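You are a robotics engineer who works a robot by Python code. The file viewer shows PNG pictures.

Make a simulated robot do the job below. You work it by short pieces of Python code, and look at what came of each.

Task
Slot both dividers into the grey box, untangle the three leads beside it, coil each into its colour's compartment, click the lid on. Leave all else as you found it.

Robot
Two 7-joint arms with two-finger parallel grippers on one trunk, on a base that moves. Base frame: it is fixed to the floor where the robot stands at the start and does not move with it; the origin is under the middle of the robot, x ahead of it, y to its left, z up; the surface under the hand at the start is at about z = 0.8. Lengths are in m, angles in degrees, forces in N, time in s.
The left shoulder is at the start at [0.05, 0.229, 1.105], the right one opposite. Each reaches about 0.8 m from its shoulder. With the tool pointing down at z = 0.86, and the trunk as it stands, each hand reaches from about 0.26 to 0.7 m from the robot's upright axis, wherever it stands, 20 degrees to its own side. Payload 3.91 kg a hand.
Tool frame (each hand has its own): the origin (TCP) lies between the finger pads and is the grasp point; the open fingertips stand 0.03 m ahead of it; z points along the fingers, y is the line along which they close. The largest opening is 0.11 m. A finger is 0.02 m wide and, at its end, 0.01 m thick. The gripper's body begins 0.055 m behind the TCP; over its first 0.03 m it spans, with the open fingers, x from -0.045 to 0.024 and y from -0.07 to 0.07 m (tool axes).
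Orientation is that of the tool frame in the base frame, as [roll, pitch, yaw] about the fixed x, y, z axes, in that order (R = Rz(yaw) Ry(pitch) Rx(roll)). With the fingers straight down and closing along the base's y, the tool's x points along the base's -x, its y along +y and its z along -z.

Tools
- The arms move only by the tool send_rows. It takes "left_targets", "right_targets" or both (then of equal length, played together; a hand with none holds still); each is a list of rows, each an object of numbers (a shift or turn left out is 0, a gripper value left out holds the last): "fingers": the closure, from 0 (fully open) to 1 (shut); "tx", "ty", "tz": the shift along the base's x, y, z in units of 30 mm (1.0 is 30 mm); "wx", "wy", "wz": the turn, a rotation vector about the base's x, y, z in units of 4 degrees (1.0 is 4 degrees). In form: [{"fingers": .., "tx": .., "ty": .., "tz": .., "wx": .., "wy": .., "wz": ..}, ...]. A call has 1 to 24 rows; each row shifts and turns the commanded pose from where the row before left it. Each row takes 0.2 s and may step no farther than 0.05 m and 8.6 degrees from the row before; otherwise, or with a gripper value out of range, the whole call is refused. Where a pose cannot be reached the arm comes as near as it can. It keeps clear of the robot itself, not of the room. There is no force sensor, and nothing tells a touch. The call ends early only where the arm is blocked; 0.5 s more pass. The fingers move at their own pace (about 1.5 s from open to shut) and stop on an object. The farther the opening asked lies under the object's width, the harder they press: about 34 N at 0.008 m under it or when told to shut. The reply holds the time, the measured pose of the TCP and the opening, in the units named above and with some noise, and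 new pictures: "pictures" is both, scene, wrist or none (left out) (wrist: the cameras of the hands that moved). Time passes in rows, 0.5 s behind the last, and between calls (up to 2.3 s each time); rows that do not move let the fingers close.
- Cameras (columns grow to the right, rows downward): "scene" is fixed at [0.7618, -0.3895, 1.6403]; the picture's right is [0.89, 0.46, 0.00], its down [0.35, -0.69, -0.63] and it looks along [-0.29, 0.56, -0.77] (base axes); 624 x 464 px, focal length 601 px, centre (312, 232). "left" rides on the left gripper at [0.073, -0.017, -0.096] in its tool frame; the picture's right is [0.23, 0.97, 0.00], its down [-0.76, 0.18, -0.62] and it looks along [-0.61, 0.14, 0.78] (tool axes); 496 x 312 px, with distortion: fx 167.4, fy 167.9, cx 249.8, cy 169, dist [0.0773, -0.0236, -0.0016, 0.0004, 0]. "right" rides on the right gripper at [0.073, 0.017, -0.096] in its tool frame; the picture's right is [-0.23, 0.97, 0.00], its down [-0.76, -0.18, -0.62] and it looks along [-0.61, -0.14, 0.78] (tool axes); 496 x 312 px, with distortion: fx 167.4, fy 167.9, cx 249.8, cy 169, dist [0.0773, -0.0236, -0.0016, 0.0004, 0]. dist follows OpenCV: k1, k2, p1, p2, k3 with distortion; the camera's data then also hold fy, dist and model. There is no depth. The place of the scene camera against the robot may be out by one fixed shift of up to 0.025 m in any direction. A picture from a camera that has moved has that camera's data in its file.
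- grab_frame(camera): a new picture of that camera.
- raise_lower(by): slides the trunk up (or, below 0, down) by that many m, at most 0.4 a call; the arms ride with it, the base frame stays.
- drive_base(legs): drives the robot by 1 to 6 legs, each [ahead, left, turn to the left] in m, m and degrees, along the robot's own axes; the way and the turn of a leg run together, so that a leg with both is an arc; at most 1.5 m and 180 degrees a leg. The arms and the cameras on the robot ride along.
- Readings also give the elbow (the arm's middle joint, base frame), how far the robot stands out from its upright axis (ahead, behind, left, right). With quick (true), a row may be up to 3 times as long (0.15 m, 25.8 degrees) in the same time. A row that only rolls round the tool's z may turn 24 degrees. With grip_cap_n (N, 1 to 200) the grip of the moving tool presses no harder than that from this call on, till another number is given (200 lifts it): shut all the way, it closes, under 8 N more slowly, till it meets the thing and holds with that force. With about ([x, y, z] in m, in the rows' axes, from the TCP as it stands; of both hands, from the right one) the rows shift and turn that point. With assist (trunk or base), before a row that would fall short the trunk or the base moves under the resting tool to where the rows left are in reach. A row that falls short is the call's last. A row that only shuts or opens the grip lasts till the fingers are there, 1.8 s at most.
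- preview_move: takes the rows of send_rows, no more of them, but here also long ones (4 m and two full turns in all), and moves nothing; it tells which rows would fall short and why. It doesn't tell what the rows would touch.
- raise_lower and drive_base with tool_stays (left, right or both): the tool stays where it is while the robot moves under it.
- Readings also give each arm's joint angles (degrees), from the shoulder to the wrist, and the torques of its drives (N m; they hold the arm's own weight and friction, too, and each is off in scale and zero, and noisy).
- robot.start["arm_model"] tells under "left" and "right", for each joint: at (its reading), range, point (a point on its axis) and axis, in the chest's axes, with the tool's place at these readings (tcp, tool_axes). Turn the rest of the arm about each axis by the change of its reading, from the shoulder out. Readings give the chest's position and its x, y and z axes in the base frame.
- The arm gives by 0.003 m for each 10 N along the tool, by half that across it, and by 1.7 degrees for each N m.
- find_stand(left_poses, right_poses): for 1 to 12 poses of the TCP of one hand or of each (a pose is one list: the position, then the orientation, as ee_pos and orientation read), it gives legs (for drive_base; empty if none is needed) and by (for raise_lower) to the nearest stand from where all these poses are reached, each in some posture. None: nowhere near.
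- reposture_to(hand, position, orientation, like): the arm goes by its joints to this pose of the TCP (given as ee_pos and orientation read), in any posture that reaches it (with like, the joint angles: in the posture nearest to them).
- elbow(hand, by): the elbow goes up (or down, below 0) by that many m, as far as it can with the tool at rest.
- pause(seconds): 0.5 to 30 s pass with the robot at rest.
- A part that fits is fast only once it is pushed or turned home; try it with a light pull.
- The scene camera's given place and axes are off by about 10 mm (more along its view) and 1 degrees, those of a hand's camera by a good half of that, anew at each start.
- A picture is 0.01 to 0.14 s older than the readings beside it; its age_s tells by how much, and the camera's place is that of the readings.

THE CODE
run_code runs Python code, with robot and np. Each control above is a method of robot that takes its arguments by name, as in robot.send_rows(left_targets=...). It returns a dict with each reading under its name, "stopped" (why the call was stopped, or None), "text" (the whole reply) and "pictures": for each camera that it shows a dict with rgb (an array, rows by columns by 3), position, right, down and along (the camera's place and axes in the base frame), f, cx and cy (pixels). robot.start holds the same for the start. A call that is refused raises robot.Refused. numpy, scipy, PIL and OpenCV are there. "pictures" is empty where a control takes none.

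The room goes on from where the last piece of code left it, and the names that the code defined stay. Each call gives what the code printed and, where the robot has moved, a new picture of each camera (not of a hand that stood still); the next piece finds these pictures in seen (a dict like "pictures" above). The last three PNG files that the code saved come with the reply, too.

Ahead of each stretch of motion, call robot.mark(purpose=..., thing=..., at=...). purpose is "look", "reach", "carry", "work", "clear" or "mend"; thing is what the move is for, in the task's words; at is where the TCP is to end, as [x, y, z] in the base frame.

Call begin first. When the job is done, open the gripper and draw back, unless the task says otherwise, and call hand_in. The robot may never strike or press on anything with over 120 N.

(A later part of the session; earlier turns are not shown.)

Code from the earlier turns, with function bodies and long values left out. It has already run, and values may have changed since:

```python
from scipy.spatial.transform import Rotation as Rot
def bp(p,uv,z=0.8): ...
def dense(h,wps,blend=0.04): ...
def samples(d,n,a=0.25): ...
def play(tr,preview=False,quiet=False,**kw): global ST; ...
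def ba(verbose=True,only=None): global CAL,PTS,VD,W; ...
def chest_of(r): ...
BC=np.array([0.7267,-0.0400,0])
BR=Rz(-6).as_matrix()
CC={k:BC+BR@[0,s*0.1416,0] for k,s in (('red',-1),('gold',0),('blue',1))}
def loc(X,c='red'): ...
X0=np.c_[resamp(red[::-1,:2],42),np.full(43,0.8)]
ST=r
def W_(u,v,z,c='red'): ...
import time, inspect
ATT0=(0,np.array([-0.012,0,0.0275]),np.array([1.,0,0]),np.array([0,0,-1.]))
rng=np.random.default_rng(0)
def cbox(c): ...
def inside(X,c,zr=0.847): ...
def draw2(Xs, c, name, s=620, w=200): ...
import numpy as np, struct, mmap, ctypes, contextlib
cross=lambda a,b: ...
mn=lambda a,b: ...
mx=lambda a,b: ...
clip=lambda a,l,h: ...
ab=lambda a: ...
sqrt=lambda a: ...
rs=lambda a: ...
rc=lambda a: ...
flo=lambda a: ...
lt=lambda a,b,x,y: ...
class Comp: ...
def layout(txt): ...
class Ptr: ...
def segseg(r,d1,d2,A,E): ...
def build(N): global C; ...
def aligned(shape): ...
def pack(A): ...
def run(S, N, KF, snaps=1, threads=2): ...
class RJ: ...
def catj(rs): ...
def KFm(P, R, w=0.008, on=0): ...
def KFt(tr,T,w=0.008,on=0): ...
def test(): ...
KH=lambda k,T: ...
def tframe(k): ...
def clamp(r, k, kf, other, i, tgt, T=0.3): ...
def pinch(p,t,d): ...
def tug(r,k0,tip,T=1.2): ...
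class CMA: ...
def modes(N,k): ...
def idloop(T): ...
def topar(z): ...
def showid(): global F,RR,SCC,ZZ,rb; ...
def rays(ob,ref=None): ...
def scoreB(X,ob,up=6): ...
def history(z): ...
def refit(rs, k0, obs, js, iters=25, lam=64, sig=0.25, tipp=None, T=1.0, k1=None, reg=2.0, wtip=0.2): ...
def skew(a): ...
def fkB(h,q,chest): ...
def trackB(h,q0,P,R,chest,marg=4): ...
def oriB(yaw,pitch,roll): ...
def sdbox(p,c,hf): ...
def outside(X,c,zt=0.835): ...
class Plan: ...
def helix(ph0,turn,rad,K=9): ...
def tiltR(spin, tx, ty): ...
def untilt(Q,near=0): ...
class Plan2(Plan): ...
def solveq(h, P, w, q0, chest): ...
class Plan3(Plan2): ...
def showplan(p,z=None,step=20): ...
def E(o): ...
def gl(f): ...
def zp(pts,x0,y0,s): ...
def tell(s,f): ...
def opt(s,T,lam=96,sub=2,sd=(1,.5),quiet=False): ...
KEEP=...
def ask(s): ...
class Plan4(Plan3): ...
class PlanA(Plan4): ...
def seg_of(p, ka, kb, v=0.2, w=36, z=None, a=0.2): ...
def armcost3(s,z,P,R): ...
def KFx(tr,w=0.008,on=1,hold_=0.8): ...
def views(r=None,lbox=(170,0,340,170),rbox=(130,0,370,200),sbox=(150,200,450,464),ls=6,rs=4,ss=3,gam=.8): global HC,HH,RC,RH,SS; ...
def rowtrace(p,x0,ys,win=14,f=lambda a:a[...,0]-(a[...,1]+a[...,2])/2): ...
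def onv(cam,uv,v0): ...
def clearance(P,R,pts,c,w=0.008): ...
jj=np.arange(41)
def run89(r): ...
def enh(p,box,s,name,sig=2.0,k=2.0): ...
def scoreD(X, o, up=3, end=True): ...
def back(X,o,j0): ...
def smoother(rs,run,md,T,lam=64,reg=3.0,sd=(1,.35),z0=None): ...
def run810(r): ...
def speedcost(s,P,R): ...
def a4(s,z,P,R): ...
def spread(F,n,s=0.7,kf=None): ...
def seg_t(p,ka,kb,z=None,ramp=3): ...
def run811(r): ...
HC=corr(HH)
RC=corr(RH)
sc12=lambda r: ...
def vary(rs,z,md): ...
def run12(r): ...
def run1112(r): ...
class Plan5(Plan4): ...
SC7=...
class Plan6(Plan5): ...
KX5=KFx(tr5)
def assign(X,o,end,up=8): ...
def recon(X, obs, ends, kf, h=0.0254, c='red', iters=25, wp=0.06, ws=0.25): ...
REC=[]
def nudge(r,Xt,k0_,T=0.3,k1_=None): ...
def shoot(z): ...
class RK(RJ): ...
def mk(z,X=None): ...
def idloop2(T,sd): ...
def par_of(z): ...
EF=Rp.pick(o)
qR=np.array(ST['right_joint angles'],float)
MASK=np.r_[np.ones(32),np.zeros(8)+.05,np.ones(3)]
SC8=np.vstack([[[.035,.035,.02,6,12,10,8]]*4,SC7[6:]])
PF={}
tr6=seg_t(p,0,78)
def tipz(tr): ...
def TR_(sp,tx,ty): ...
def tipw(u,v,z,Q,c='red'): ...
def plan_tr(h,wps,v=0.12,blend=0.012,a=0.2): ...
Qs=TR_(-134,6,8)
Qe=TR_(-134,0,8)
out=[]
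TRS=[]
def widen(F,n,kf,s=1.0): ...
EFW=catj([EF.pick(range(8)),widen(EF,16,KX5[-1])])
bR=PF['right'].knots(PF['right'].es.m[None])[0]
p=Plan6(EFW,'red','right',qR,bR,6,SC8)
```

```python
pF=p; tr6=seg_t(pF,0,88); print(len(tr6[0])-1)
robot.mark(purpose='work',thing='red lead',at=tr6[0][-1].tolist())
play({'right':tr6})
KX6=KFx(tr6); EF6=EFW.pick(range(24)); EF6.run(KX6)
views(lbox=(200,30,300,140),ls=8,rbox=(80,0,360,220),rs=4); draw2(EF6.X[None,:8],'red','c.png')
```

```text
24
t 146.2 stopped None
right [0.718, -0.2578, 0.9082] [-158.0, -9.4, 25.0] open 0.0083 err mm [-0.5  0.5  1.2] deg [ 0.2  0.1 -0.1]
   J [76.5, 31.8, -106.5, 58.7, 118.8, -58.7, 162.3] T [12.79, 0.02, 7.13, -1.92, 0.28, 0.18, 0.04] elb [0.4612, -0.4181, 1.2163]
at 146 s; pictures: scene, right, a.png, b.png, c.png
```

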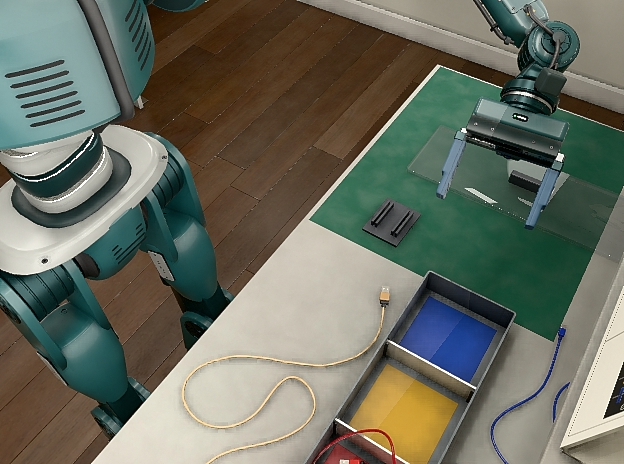

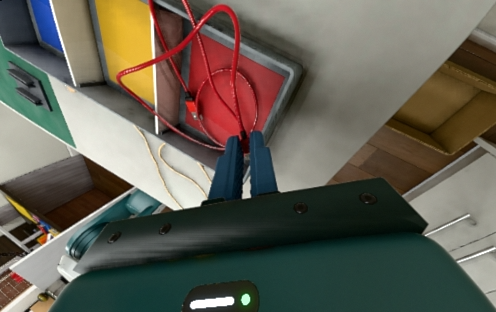

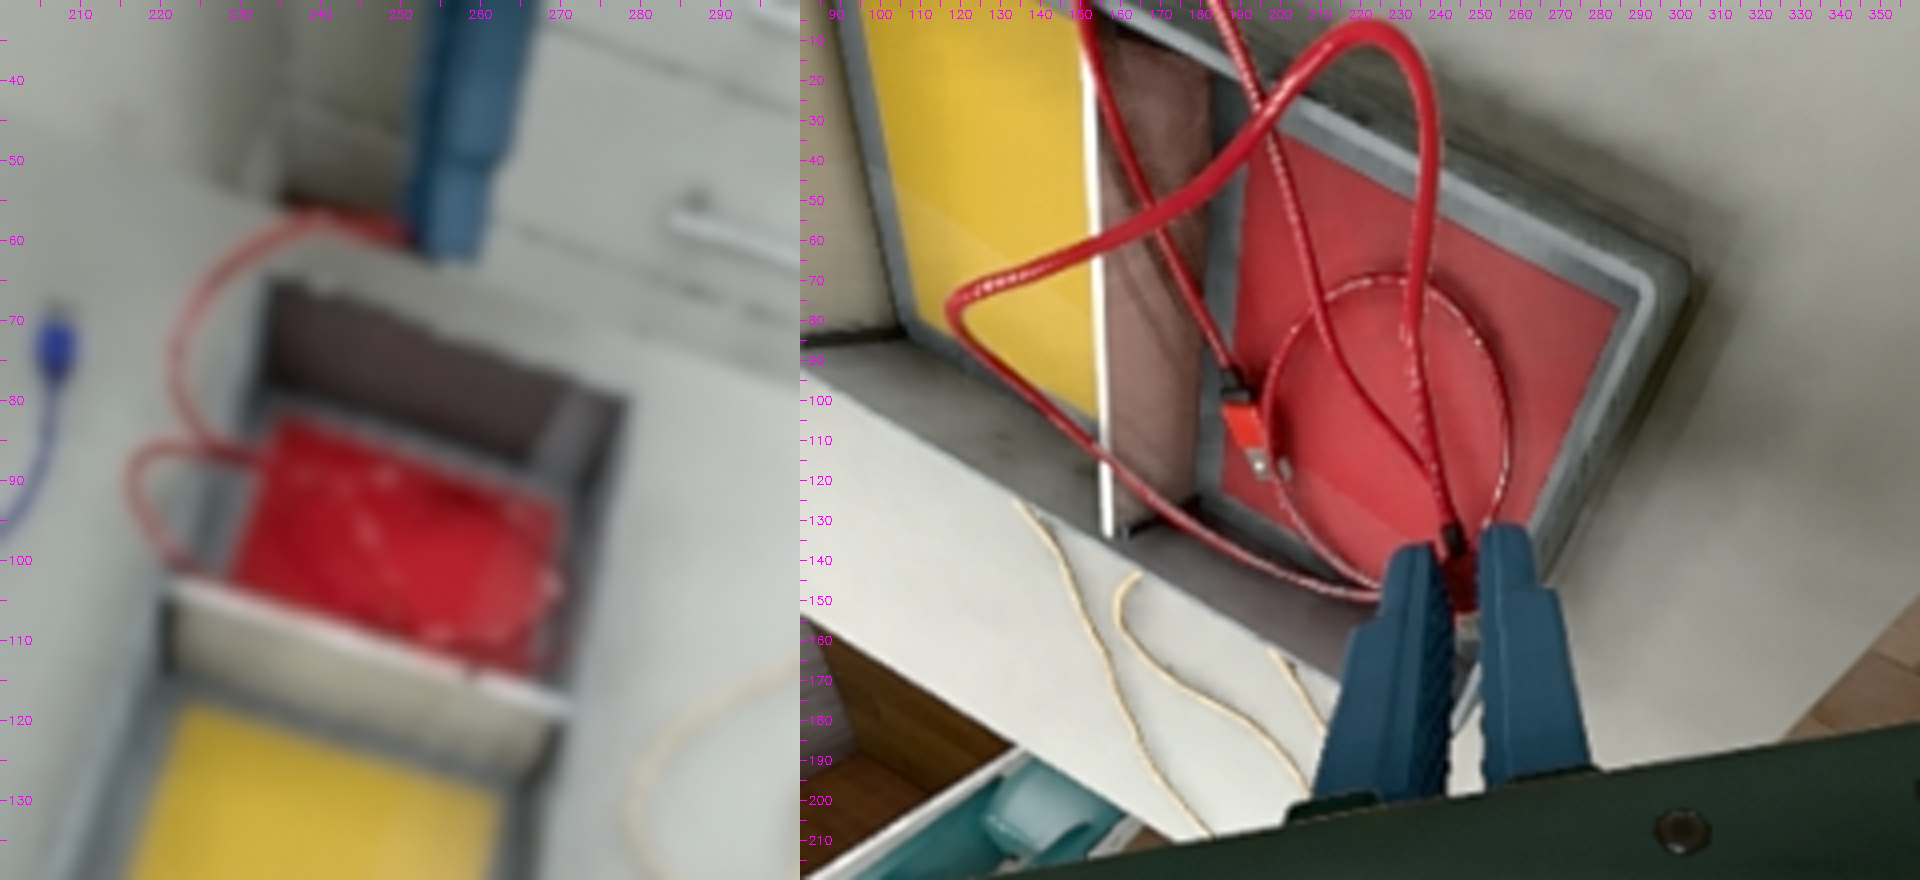

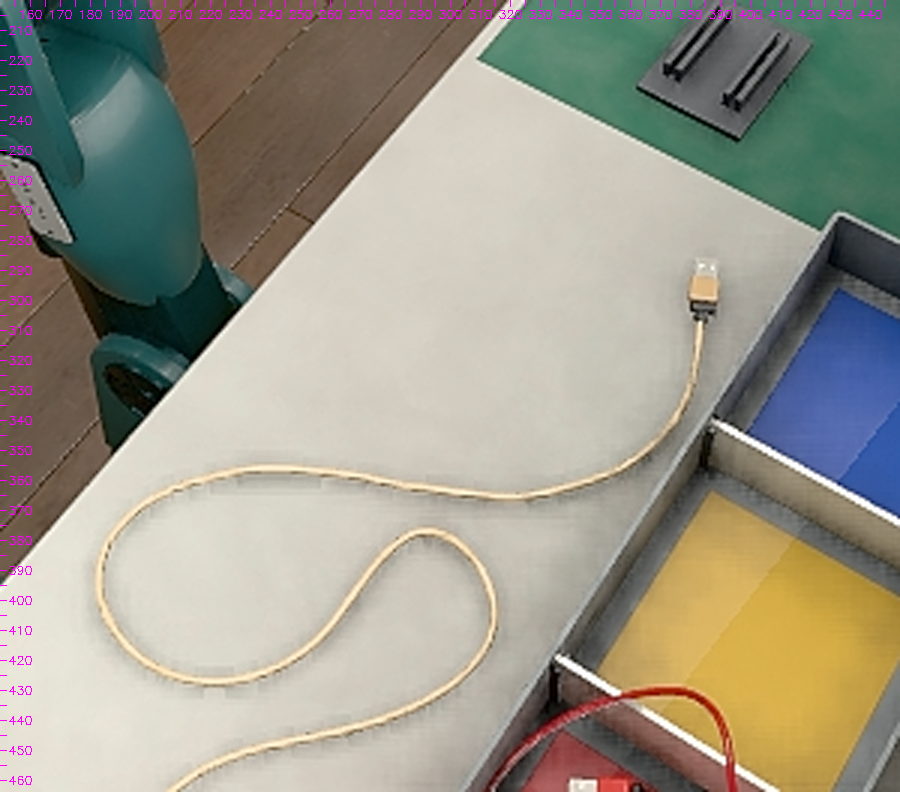

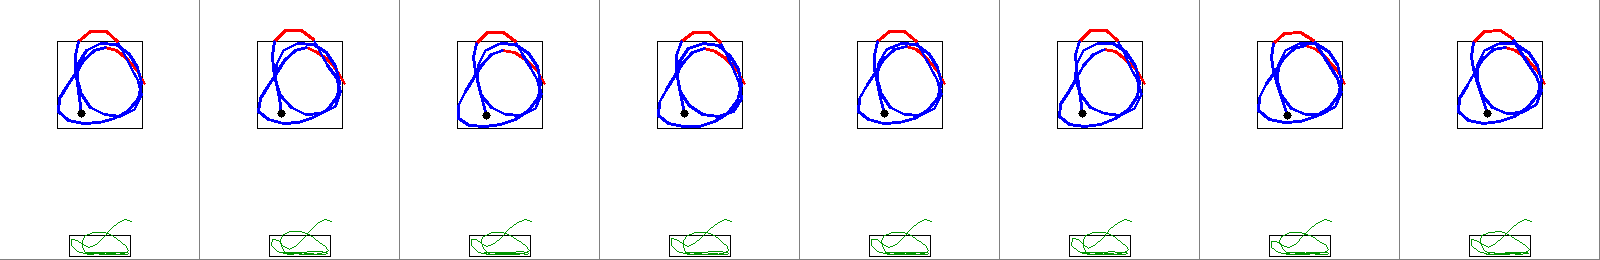

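```python
R14=zp([(1450,520),(1425,430),(1412,330),(1425,220),(1430,120),(1405,50),(1365,30),(1310,65),(1250,140),(1180,205),(1080,255),(990,285),(955,308),(975,355),(1050,415),(1150,495),(1260,565),(1375,598),(1490,520),(1507,450),(1495,370),(1455,305),(1390,277),(1320,305),(1275,370),(1268,440),(1290,520),(1335,570),(1380,590),(1435,470),(1380,410),(1330,335),(1300,240),(1265,120),(1215,0),(1085,0),(1100,90),(1145,200),(1190,290),(1232,375),(1262,475)],80-200,0,4)
L14=zp([(405,235),(320,215),(250,250),(195,310),(177,370),(195,425),(250,460),(330,480),(365,530),(400,590),(450,632),(510,625),(548,585),(290,465),(220,455),(165,450),(135,480),(150,530),(195,575)],200,30,8)
S14=zp([(733,790),(722,725),(700,698),(665,691),(610,703),(555,725),(515,760),(490,790),(635,787),(570,787)],150,200,3)
OB14=[(RC,R14),(HC,L14),(W['S'],S14)]; RB14=[o[:2]+(d,) for o,d in zip(rays(OB14),(0.2,0.5,0.75))]
res=[recon(EF6.X[m],RB14,[1,0,1],KX6[-1],0.0256,wp=.03,iters=50) for m in (0,5,9,11,17)]; print([(r[1],r[2]) for r in res]); X14=res[int(np.argmin([r[1].sum() for r in res]))][0]
print((X14-cbox('red')*[1,1,0]).round(3).tolist())
EG=EFW.pick(range(24)); EG.run(KX6); nudge(EG,X14,KX6[-1],.3); EG.run(KH(KX6[-1],.8)); print(np.sqrt(((EG.X-X14)**2).sum(2).mean(1)).round(3))
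draw2(np.array([[X14]+list(EG.X[:5])]),'red','a.png',s=800,w=320)
```

```text
[(array([0.6, 2.4, 4.8]), np.float64(1.075)), (array([0.6, 2.4, 4.9]), np.float64(1.074)), (array([0.6, 2.4, 5. ]), np.float64(1.075)), (array([0.5, 2.4, 4.8]), np.float64(1.074)), (array([0.5, 4.5, 4.9]), np.float64(1.076))]
[[0.003, -0.072, 0.88], [0.024, -0.058, 0.884], [0.047, -0.046, 0.888], [0.07, -0.037, 0.881], [0.085, -0.023, 0.866], [0.084, -0.002, 0.852], [0.066, 0.016, 0.85], [0.045, 0.027, 0.86], [0.03, 0.041, 0.875], [0.016, 0.06, 0.885], [-0.003, 0.076, 0.879], [-0.023, 0.075, 0.862], [-0.039, 0.06, 0.849], [-0.05, 0.039, 0.84], [-0.056, 0.015, 0.835], [-0.053, -0.011, 0.833], [-0.041, -0.034, 0.833], [-0.021, -0.05, 0.834], [0.004, -0.056, 0.833], [0.028, -0.05, 0.83], [0.043, -0.03, 0.823], [0.043, -0.006, 0.815], [0.032, 0.016, 0.809], [0.012, 0.032, 0.806], [-0.013, 0.039, 0.805], [-0.038, 0.035, 0.806], [-0.057, 0.018, 0.806], [-0.065, -0.006, 0.805], [-0.058, -0.031, 0.805], [-0.041, -0.049, 0.81], [-0.018, -0.055, 0.82], [0.002, -0.046, 0.834], [0.016, -0.028, 0.846], [0.031, -0.009, 0.852], [0.051, 0.007, 0.851], [0.073, 0.021, 0.85], [0.085, 0.043, 0.852], [0.072, 0.064, 0.849], [0.05, 0.07, 0.839], [0.027, 0.065, 0.827], [0.005, 0.056, 0.816], [-0.017, 0.047, 0.809], [-0.041, 0.037, 0.806]]
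[0.021 0.025 0.024 0.022 0.022 0.024 0.021 0.021 0.018 0.02  0.022 0.021 0.021 0.025 0.017 0.019 0.019 0.017 0.017 0.02  0.016 0.019 0.02  0.016]
at 146 s; pictures: a.png
```

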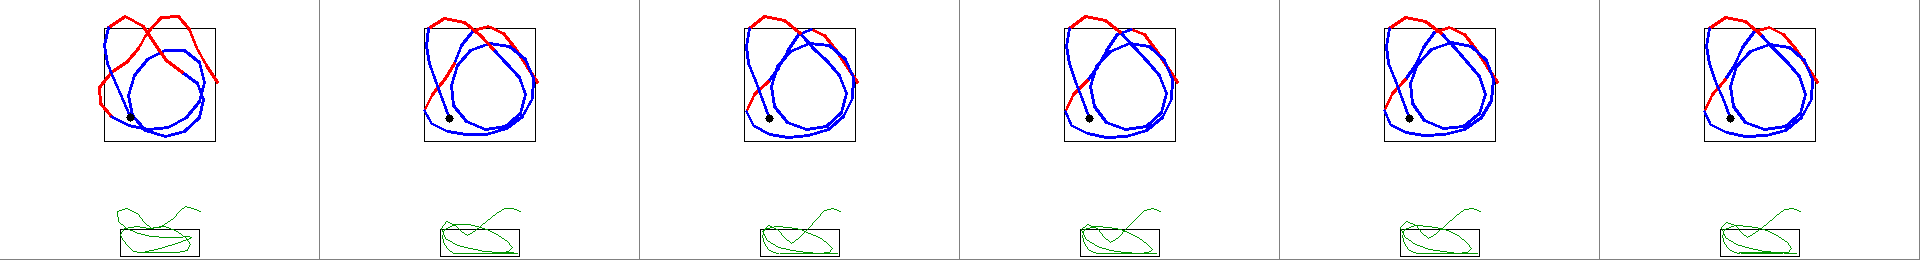

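```python
rmsd=lambda A,B:np.sqrt(((A-B)**2).sum(2).mean(1))*1000
def vary2(r,z,md):
    h=r.g('h').copy(); sg=np.array([.15,.15,0,.2,.6,0,0,.2,.25,.3,0,.5,.3]); par=r.par*np.exp(sg*z[:,:13]); r.setpar(par); k=len(md)
    d=np.stack([z[:,13:13+k]@md,z[:,13+k:13+2*k]@md*.4,np.repeat(z[:,-1:]*.015,r.N-1,1)],-1); r.n('Oi')[:,:r.N-1]+=d; return r
def fitrun(rs,run,md,T,lam=48,reg=1.5,sd=(1,.35)):
    M=len(rs.S); n=14+2*len(md); Es=[CMA(np.zeros(n),1,lam) for m in range(M)]; best=[(1e9,)]*M; t0=time.time()
    while time.time()-t0<T:
        for e in Es: e.sig*=np.interp(time.time()-t0,[0,T],sd)/e.sd.mean()
        z=np.vstack([e.ask() for e in Es]); r=vary2(rs.pick(np.repeat(range(M),lam)),z,md); sc,wt=run(r); f=np.nan_to_num(sc@wt/wt.sum()+reg*(z**2).mean(1),nan=999).reshape(M,lam)
        for m in range(M):
            tell(Es[m],f[m]); j=f[m].argmin()
            if f[m,j]<best[m][0]: best[m]=(f[m,j],sc[m*lam+j],r.pick([m*lam+j]),z[m*lam+j])
    print('iterations',Es[0].it)
    for b in best: print(round(b[0],1),b[1].round(),(b[2].par[0]*[1e3,1,1e3,1e3,1,1,1,1,1,1,1,1,1]).round(3)[[0,1,3,4,7,8,9]],b[3][-1].round(1))
    return catj([b[2] for b in best]),np.array([b[3] for b in best])
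cen=np.r_[1,3,5,7,9,11,13,16,19,23,27,31,35,39.]; MD4=np.exp(-.5*((jj[None]-cen[:,None])/(np.gradient(cen)*.6)[:,None])**2)*np.where(cen<14,0.15,0.07)[:,None]
KX6r=KFx(tr6,on=0,hold_=.4)[np.r_[0:97:1.5,97:105].astype(int)]
def run14(r):
    nudge(r,REC[5],KX6r[0],.1); r.run(KH(KX6r[0],.4)); sc=[rmsd(r.X,REC[5])]; r.run(KX6r); sc.append(rmsd(r.X,X14)); nudge(r,X14,KX6r[-1],.2); r.run(KH(KX6r[-1],.7)); sc.append(rmsd(r.X,X14)); return np.array(sc).T,np.array([1,.6,2])
G4,zg=fitrun(EF.pick([0,1,2,3]),run14,MD4,300,reg=1.0)
draw2(np.array([[X14]+list(G4.X)]),'red','a.png',s=800,w=320); print((G4.n('Oi')[:,:14,0]/.0254).round(),(EF.n('Oi')[0,:14,0]/.0254).round(),(RK((X0-BC)@BR,EF.par[:1]).n('Oi')[0,:14,0]/.0254).round())
```

```text
iterations 190
10.7 [ 8. 21.  6.] [0.775 0.015 1.395 0.011 0.602 0.917 1.426] 0.1
10.8 [ 8. 20.  6.] [0.62  0.012 1.552 0.013 0.563 0.535 0.6  ] -2.5
13.5 [ 9. 21. 11.] [0.762 0.015 1.297 0.001 0.545 0.735 1.282] 1.1
13.4 [ 8. 22. 12.] [0.884 0.016 1.141 0.    0.665 0.822 0.889] -0.5
[[ -6.  -8.   1.   1.  16.  35.  27.   7. -26. -30. -20. -10.  -9. -11.]
 [ -8. -12.  -4.  -4.  16.  39.  29.   5. -27. -26. -14.  -3.  -4. -10.]
 [ -5.  -7.   3.   5.  22.  39.  23.  -2. -31. -27. -12.   6.  17.  20.]
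 [ -7. -10.   0.   2.  16.  31.  21.  -1. -33. -34. -14.   7.  14.  11.]] [  1.   3.  12.   9.  17.  26.  11. -12. -37. -31. -18.  -6.  -0.   1.] [  2.   5.  15.  13.  20.  29.  15.  -5. -28. -25. -16.  -6.  -3.  -2.]
at 146 s; pictures: a.png
```

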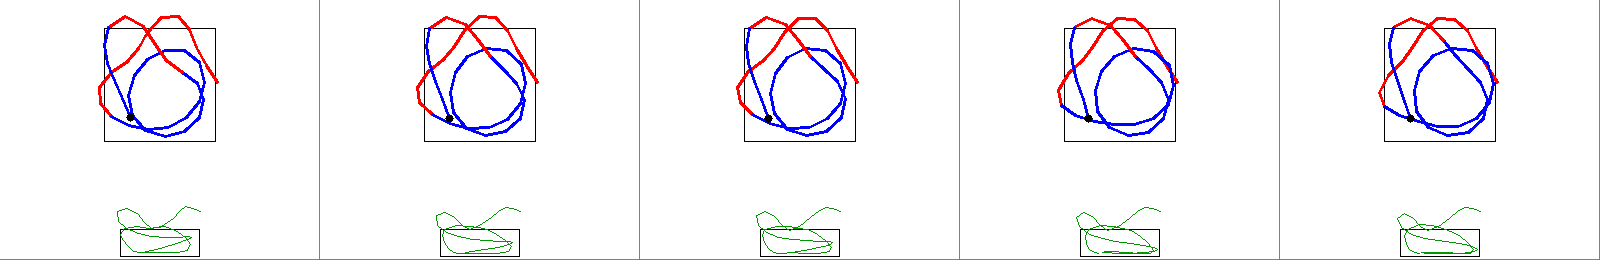

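```python
CHS=chest_of(ST); qR=np.array(ST['right_joint angles'],float); print(CHS[0]); EH=catj([G4,widen(G4,12,KX6[-1],.7)]); print(rmsd(EH.X,X14).round())
w0=[-115,125,-55,160]; w1=[-125,135,-55,158]; w2=[-130,138,-58,158]
starts={'direct':np.array([[-0.0,-0.07,0.9]+w0,[-0.02,-0.055,0.89]+w1,[-0.025,-0.04,0.878]+w1,[-0.028,-0.03,0.86]+w2,[-0.028,-0.028,0.843]+w2]),
 'front':np.array([[-0.03,-0.1,0.9]+w0,[-0.09,-0.09,0.89]+w1,[-0.07,-0.03,0.888]+w1,[-0.03,-0.01,0.878]+w2,[-0.02,-0.01,0.843]+w2]),
 'press':np.array([[-0.03,-0.08,0.91]+w0,[-0.04,-0.01,0.93]+w1,[-0.01,0.03,0.915]+w1,[-0.0,0.025,0.875]+w2,[-0.01,0.01,0.843]+w2])}
SC9=np.vstack([[[.025,.025,.012,6,10,8,6]]*3,SC7[6:]]); PG={}; out=[]
for nm,b in starts.items():
    p=Plan6(EH,'red','right',qR,b,4.4,SC9); p.mask=np.r_[np.ones(34),np.zeros(5)+.2,np.ones(4)]; p.sched=[(7,0)]; p.keep=KEEP; p.wi=0.6; p.wt=0.; p.wtab=.1; p.wn=.15; p.tmin=2.3
    print(nm); p.opt(130,lam=64,sd=(.9,.4),sub=3); PG[nm]=p; print((~inside(p.S[-1,0][:,:34],'red')).sum(-1)); showplan(p,step=22); out.append(p.S[[3,7,8],0][:,[0,1,2]])
draw2(np.concatenate(out,1),'red','a.png')
```

```text
[ 0.1909 -0.0102  1.2826]
[ 6.  6. 11. 12.  8.  6. 12. 13.  6.  6. 13. 13.  6.  6. 12. 13.]
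direct
it 56 med 0.55 | mean: 0.46 arm 0.17 [2 0 1 1 3 0 0 2 0 0 0 2 0 2 1 1] [2.4 2.4 2.5 2.5 2.5 2.4 2.4 2.5 2.4 2.4]
[0 0 0 0 0 0 0 0 0 0 0 0 0 2 0 0]
0 [ 0.014 -0.076  0.908] [-153.   -4.   23.] [  76.   32. -106.   59.  119.  -59.  162.]
22 [ 0.002 -0.103  0.913] [-144.   -2.   13.] [  86.   33. -122.   68.  117.  -53.  161.]
44 [-0.025 -0.114  0.92 ] [-139.   -9.   15.] [  90.   33. -129.   69.  127.  -56.  152.]
66 [-0.013 -0.001  0.895] [-129.   -8.   20.] [  84.   21. -124.   62.  130.  -52.  145.]
88 [-0.03  -0.032  0.845] [-120.  -11.   11.] [  81.   17. -131.   57.  128.  -53.  138.]
clear 0.003 at 88 lim [0. 0. 0. 0. 0. 0. 0.]
front
it 58 med 0.54 | mean: 0.49 arm 0.16 [1 1 1 2 1 0 0 2 4 1 1 2 0 2 2 0] [2.5 2.5 2.5 2.5 2.5 2.5 2.5 2.4 2.6 2.4]
[0 0 0 0 0 0 0 0 0 0 0 0 0 0 0 0]
0 [ 0.014 -0.076  0.908] [-153.   -4.   23.] [  76.   32. -106.   59.  119.  -59.  162.]
22 [-0.038 -0.151  0.91 ] [-152.  -10.   25.] [  78.   43. -110.   65.  124.  -64.  154.]
44 [-0.032 -0.041  0.905] [-143.  -10.   32.] [  81.   32. -119.   65.  139.  -54.  146.]
66 [-0.034 -0.035  0.887] [-138.  -18.   16.] [  83.   19. -129.   57.  136.  -62.  150.]
88 [-0.032 -0.011  0.846] [-134.  -15.    8.] [  81.   10. -135.   51.  133.  -58.  152.]
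clear 0.005 at 88 lim [0. 0. 0. 0. 0. 0. 0.]
press
it 58 med 0.65 | mean: 0.50 arm 0.18 [2 0 0 0 1 0 1 0 2 0 0 2 0 1 1 2] [2.4 2.4 2.5 2.5 2.4 2.4 2.5 2.5 2.4 2.4]
[0 0 0 0 0 0 0 0 2 0 0 0 0 1 0 0]
0 [ 0.014 -0.076  0.908] [-153.   -4.   23.] [  76.   32. -106.   59.  119.  -59.  162.]
22 [-0.009 -0.08   0.921] [-137.   -8.   22.] [  83.   33. -117.   64.  126.  -59.  147.]
44 [-0.023  0.005  0.932] [-126.   -8.   20.] [  86.   25. -119.   70.  123.  -55.  151.]
66 [-0.008  0.046  0.887] [-130.   -9.   13.] [  83.    9. -127.   54.  128.  -55.  154.]
88 [-0.03  -0.031  0.845] [-134.  -20.    2.] [  77.    8. -132.   41.  129.  -70.  151.]
clear 0.003 at 88 lim [0. 0. 0. 0. 0. 0. 0.]
at 146 s; pictures: a.png
```

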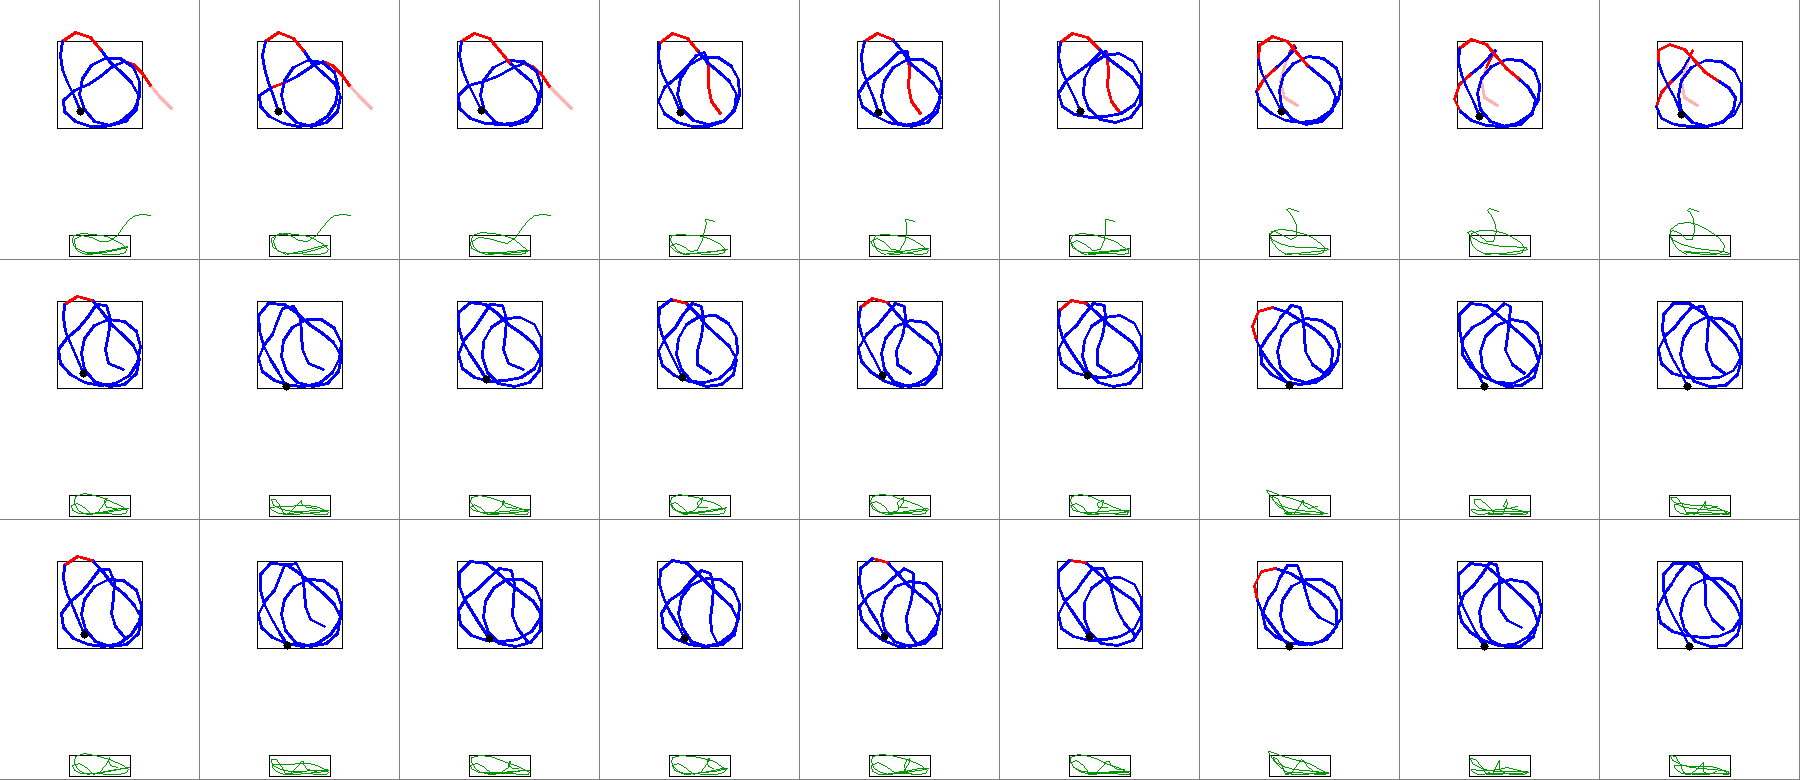

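```python
p=PG['direct']; p.mask=np.ones(43); p.opt(150,sd=(.6,.3),sub=4); showplan(p,step=8); tr7=seg_t(p,0,p.n); print(tipz(tr7)[-8:].round(3))
play({'right':tr7},preview=True);
```

```text
it 107 med 0.82 | mean: 0.71 arm 0.18 [4 2 0 2 5 0 0 0 4 0 0 0 0 2 0 2] [2.4 2.4 2.5 2.5 2.5 2.5 2.4 2.5 2.5 2.4]
0 [ 0.014 -0.076  0.908] [-153.   -4.   23.] [  76.   32. -106.   59.  119.  -59.  162.]
8 [ 0.011 -0.079  0.908] [-152.   -4.   22.] [  78.   32. -109.   60.  119.  -58.  162.]
16 [ 0.001 -0.091  0.909] [-149.   -3.   18.] [  82.   34. -115.   65.  118.  -55.  162.]
24 [-0.017 -0.118  0.909] [-146.   -4.   15.] [  86.   36. -122.   70.  118.  -54.  162.]
32 [-0.035 -0.148  0.912] [-145.   -7.   13.] [  89.   40. -126.   73.  119.  -55.  159.]
40 [-0.029 -0.153  0.911] [-140.   -5.   12.] [  90.   39. -128.   73.  119.  -53.  154.]
48 [-0.    -0.119  0.907] [-133.   -0.   14.] [  88.   34. -127.   69.  120.  -48.  147.]
56 [ 0.01  -0.051  0.899] [-130.    1.   19.] [  86.   27. -126.   66.  125.  -44.  145.]
64 [-0.006  0.013  0.887] [-132.   -3.   24.] [  83.   21. -125.   63.  131.  -44.  146.]
72 [-0.02   0.018  0.869] [-132.   -8.   23.] [  81.   18. -126.   59.  134.  -48.  145.]
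80 [-0.026 -0.017  0.853] [-130.  -11.   18.] [  80.   18. -129.   55.  134.  -53.  142.]
88 [-0.028 -0.033  0.848] [-129.  -13.   16.] [  79.   18. -130.   54.  134.  -55.  141.]
clear 0.005 at 88 lim [0. 0. 0. 0. 0. 0. 0.]
[[ 0.009 -0.018  0.86 ]
 [-0.002  0.01   0.853]
 [-0.012  0.021  0.844]
 [-0.019  0.015  0.834]
 [-0.024 -0.004  0.825]
 [-0.026 -0.023  0.818]
 [-0.028 -0.036  0.815]
 [-0.029 -0.04   0.814]]
22 rows: every row is in reach
at 146 s; pictures: scene
```

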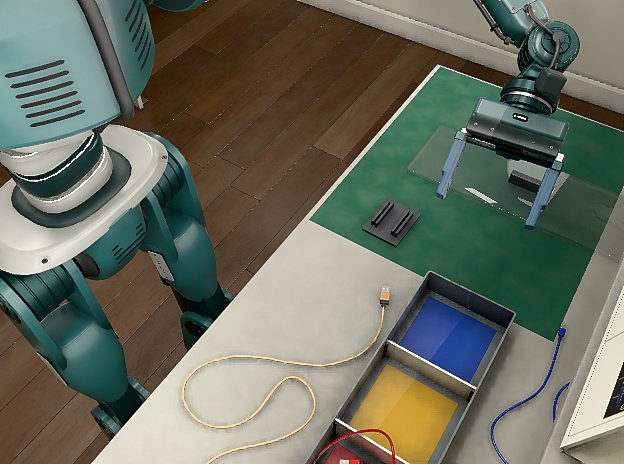

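```python
pG=p; robot.mark(purpose='work',thing='red lead',at=tr7[0][-1].tolist())
play({'right':tr7})
KX7=KFx(tr7); EH7=EH.pick(range(16)); EH7.run(KX7)
views(lbox=(200,30,300,140),ls=8,rbox=(60,0,400,240),rs=3); draw2(EH7.X[None,:8],'red','c.png')
```

```text
t 150.9 stopped None
right [0.6813, -0.2104, 0.8498] [-160.8, -6.1, 49.8] open 0.0083 err mm [0.3 0.1 2. ] deg [ 0.1 -0.1  0.2]
   J [72.6, 22.0, -111.2, 54.5, 115.3, -61.6, 146.6] T [13.72, -0.04, 6.37, -1.47, -0.02, -0.1, 0.04] elb [0.4841, -0.3701, 1.1865]
at 151 s; pictures: scene, right, a.png, b.png, c.png
```

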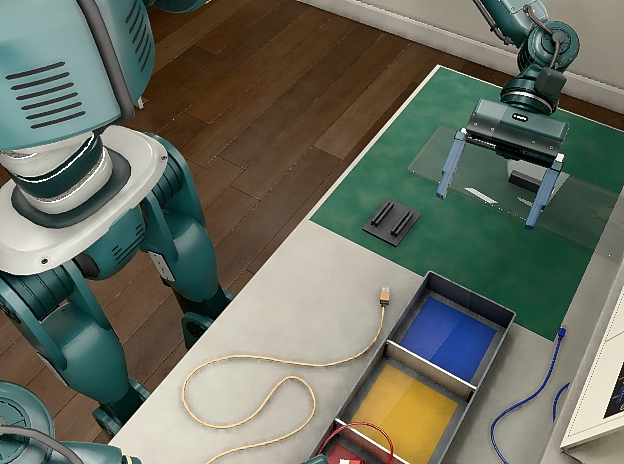

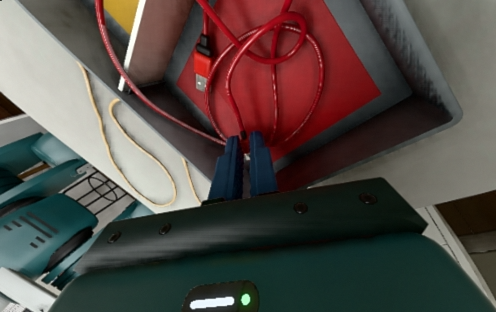

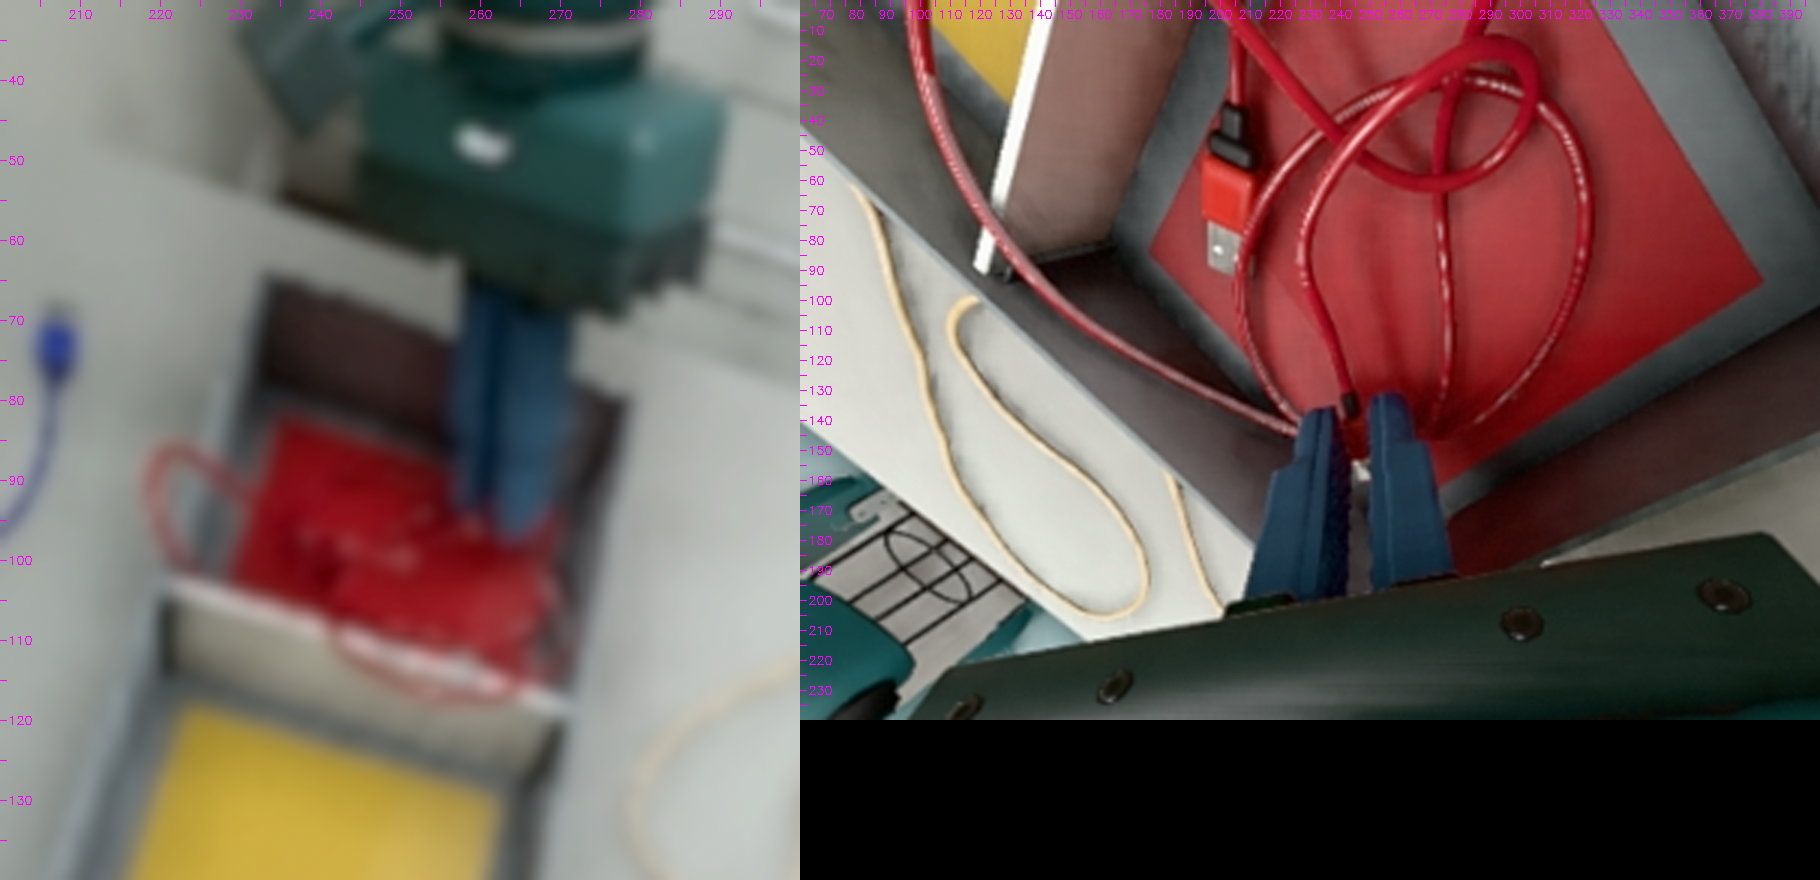

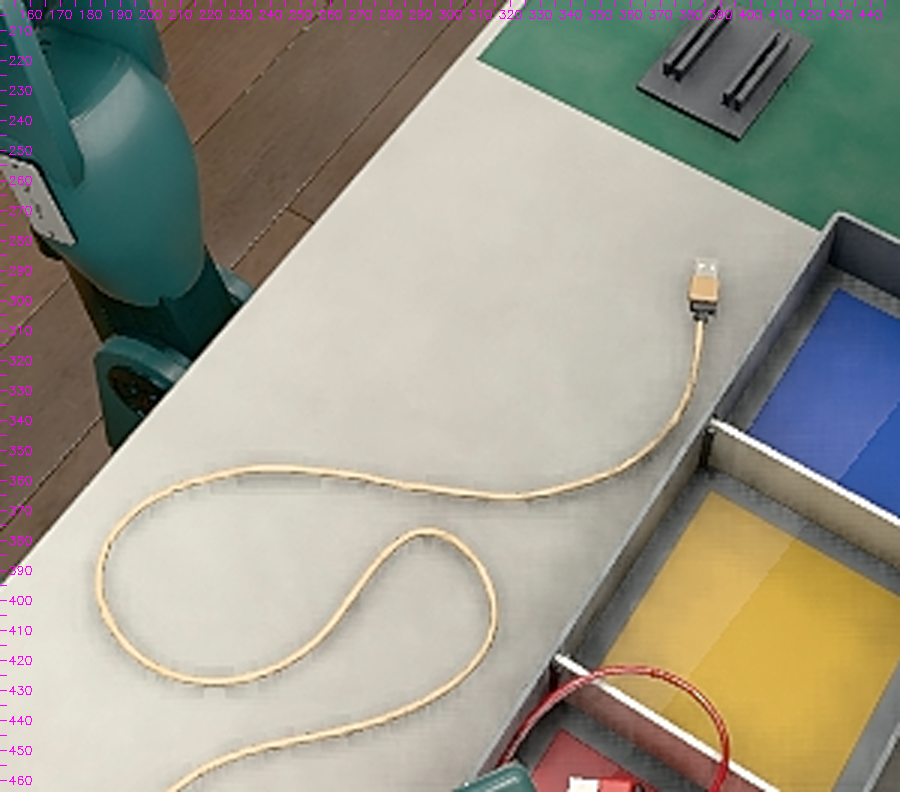

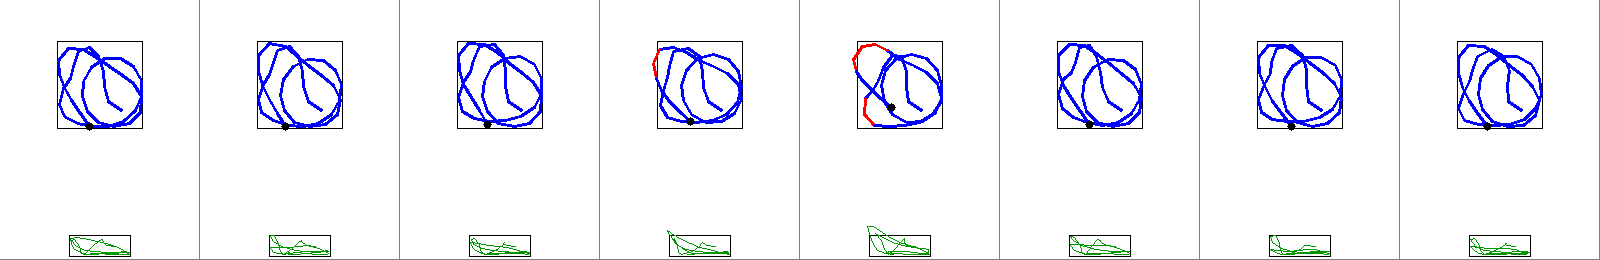

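```python
R15=zp([(1347,385),(1325,330),(1305,270),(1310,210),(1345,150),(1410,90),(1475,50),(1510,45),(1530,85),(1515,140),(1470,178),(1420,183),(1360,150),(1290,90),(1215,0),(915,0),(925,90),(965,190),(1030,280),(1110,340),(1200,388),(1295,430),(1480,420),(1545,355),(1583,260),(1578,170),(1540,110),(1470,78),(1380,95),(1305,145),(1255,215),(1240,290),(1255,370),(1295,425),(1435,415),(1448,350),(1441,220),(1447,100),(1475,0),(1238,20),(1237,100),(1222,272)],60-800/3,0,3)
L15=zp([(335,600),(340,635),(380,675),(440,698),(500,690),(540,640),(250,500),(210,462),(175,450),(152,480),(165,540),(195,575)],200,30,8)
S15=zp([(722,788),(724,740),(710,705),(680,680),(635,670),(585,677),(540,708),(505,760),(630,787),(570,785)],150,200,3)
OB15=[(RC,R15),(HC,L15),(W['S'],S15)]; RB15=[o[:2]+(d,) for o,d in zip(rays(OB15),(0.15,0.5,0.8))]
# a starting shape by hand for the first 15 nodes, the rest from the last stop
c0=cbox('red')*[1,1,0]; P,R=tframe(KX7[-1]); top=[P+R@ATT0[1]-c0,P+R@(ATT0[1]+ATT0[2]*.0256)-c0]
for uv,z in ((R15[2],.832),(R15[4],.845),(R15[6],.85),(R15[8],.84),(R15[10],.835),(R15[12],.838),(R15[14],.845)): top.append(loc(bp(RC,[uv],z))[0])
for uv,z in ((S15[2],.86),(S15[4],.858),(S15[6],.85)): top.append(loc(bp(W['S'],[uv],z))[0])
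G=np.vstack([top,(X14-c0)[15:]]); s=np.r_[0,np.cumsum(np.linalg.norm(np.diff(G,axis=0),axis=1))]; print(s[-1]); G=np.c_[[np.interp(np.linspace(0,s[-1],43),s,G[:,k]) for k in range(3)]].T+c0
X15,res,L=recon(G,RB15,[1,0,1],KX7[-1],0.0256,wp=.04,iters=60,ws=.12); print(res,L); print((X15-c0).round(3).tolist())
draw2(np.array([[G,X15]]),'red','a.png',s=900,w=320)
```

```text
1.0627895706169108
[0.6 2.5 2.6] 1.075
[[-0.04, -0.035, 0.821], [-0.026, -0.014, 0.823], [-0.011, 0.002, 0.837], [0.007, 0.013, 0.852], [0.031, 0.013, 0.861], [0.05, -0.004, 0.862], [0.029, -0.003, 0.849], [0.016, 0.019, 0.842], [0.016, 0.045, 0.843], [0.014, 0.07, 0.846], [-0.005, 0.087, 0.85], [-0.03, 0.086, 0.85], [-0.051, 0.071, 0.848], [-0.064, 0.05, 0.841], [-0.065, 0.027, 0.83], [-0.06, 0.004, 0.822], [-0.048, -0.019, 0.82], [-0.029, -0.036, 0.821], [-0.004, -0.042, 0.823], [0.021, -0.038, 0.824], [0.041, -0.022, 0.822], [0.042, 0.003, 0.815], [0.028, 0.023, 0.807], [0.005, 0.034, 0.805], [-0.021, 0.036, 0.805], [-0.044, 0.027, 0.805], [-0.061, 0.007, 0.805], [-0.063, -0.018, 0.805], [-0.056, -0.041, 0.813], [-0.041, -0.054, 0.83], [-0.022, -0.049, 0.846], [-0.002, -0.034, 0.854], [0.016, -0.016, 0.851], [0.03, 0.005, 0.847], [0.052, 0.018, 0.844], [0.075, 0.025, 0.85], [0.085, 0.049, 0.855], [0.068, 0.067, 0.848], [0.046, 0.07, 0.836], [0.025, 0.064, 0.822], [0.004, 0.054, 0.811], [-0.019, 0.046, 0.805], [-0.042, 0.035, 0.806]]
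at 151 s; pictures: a.png
```

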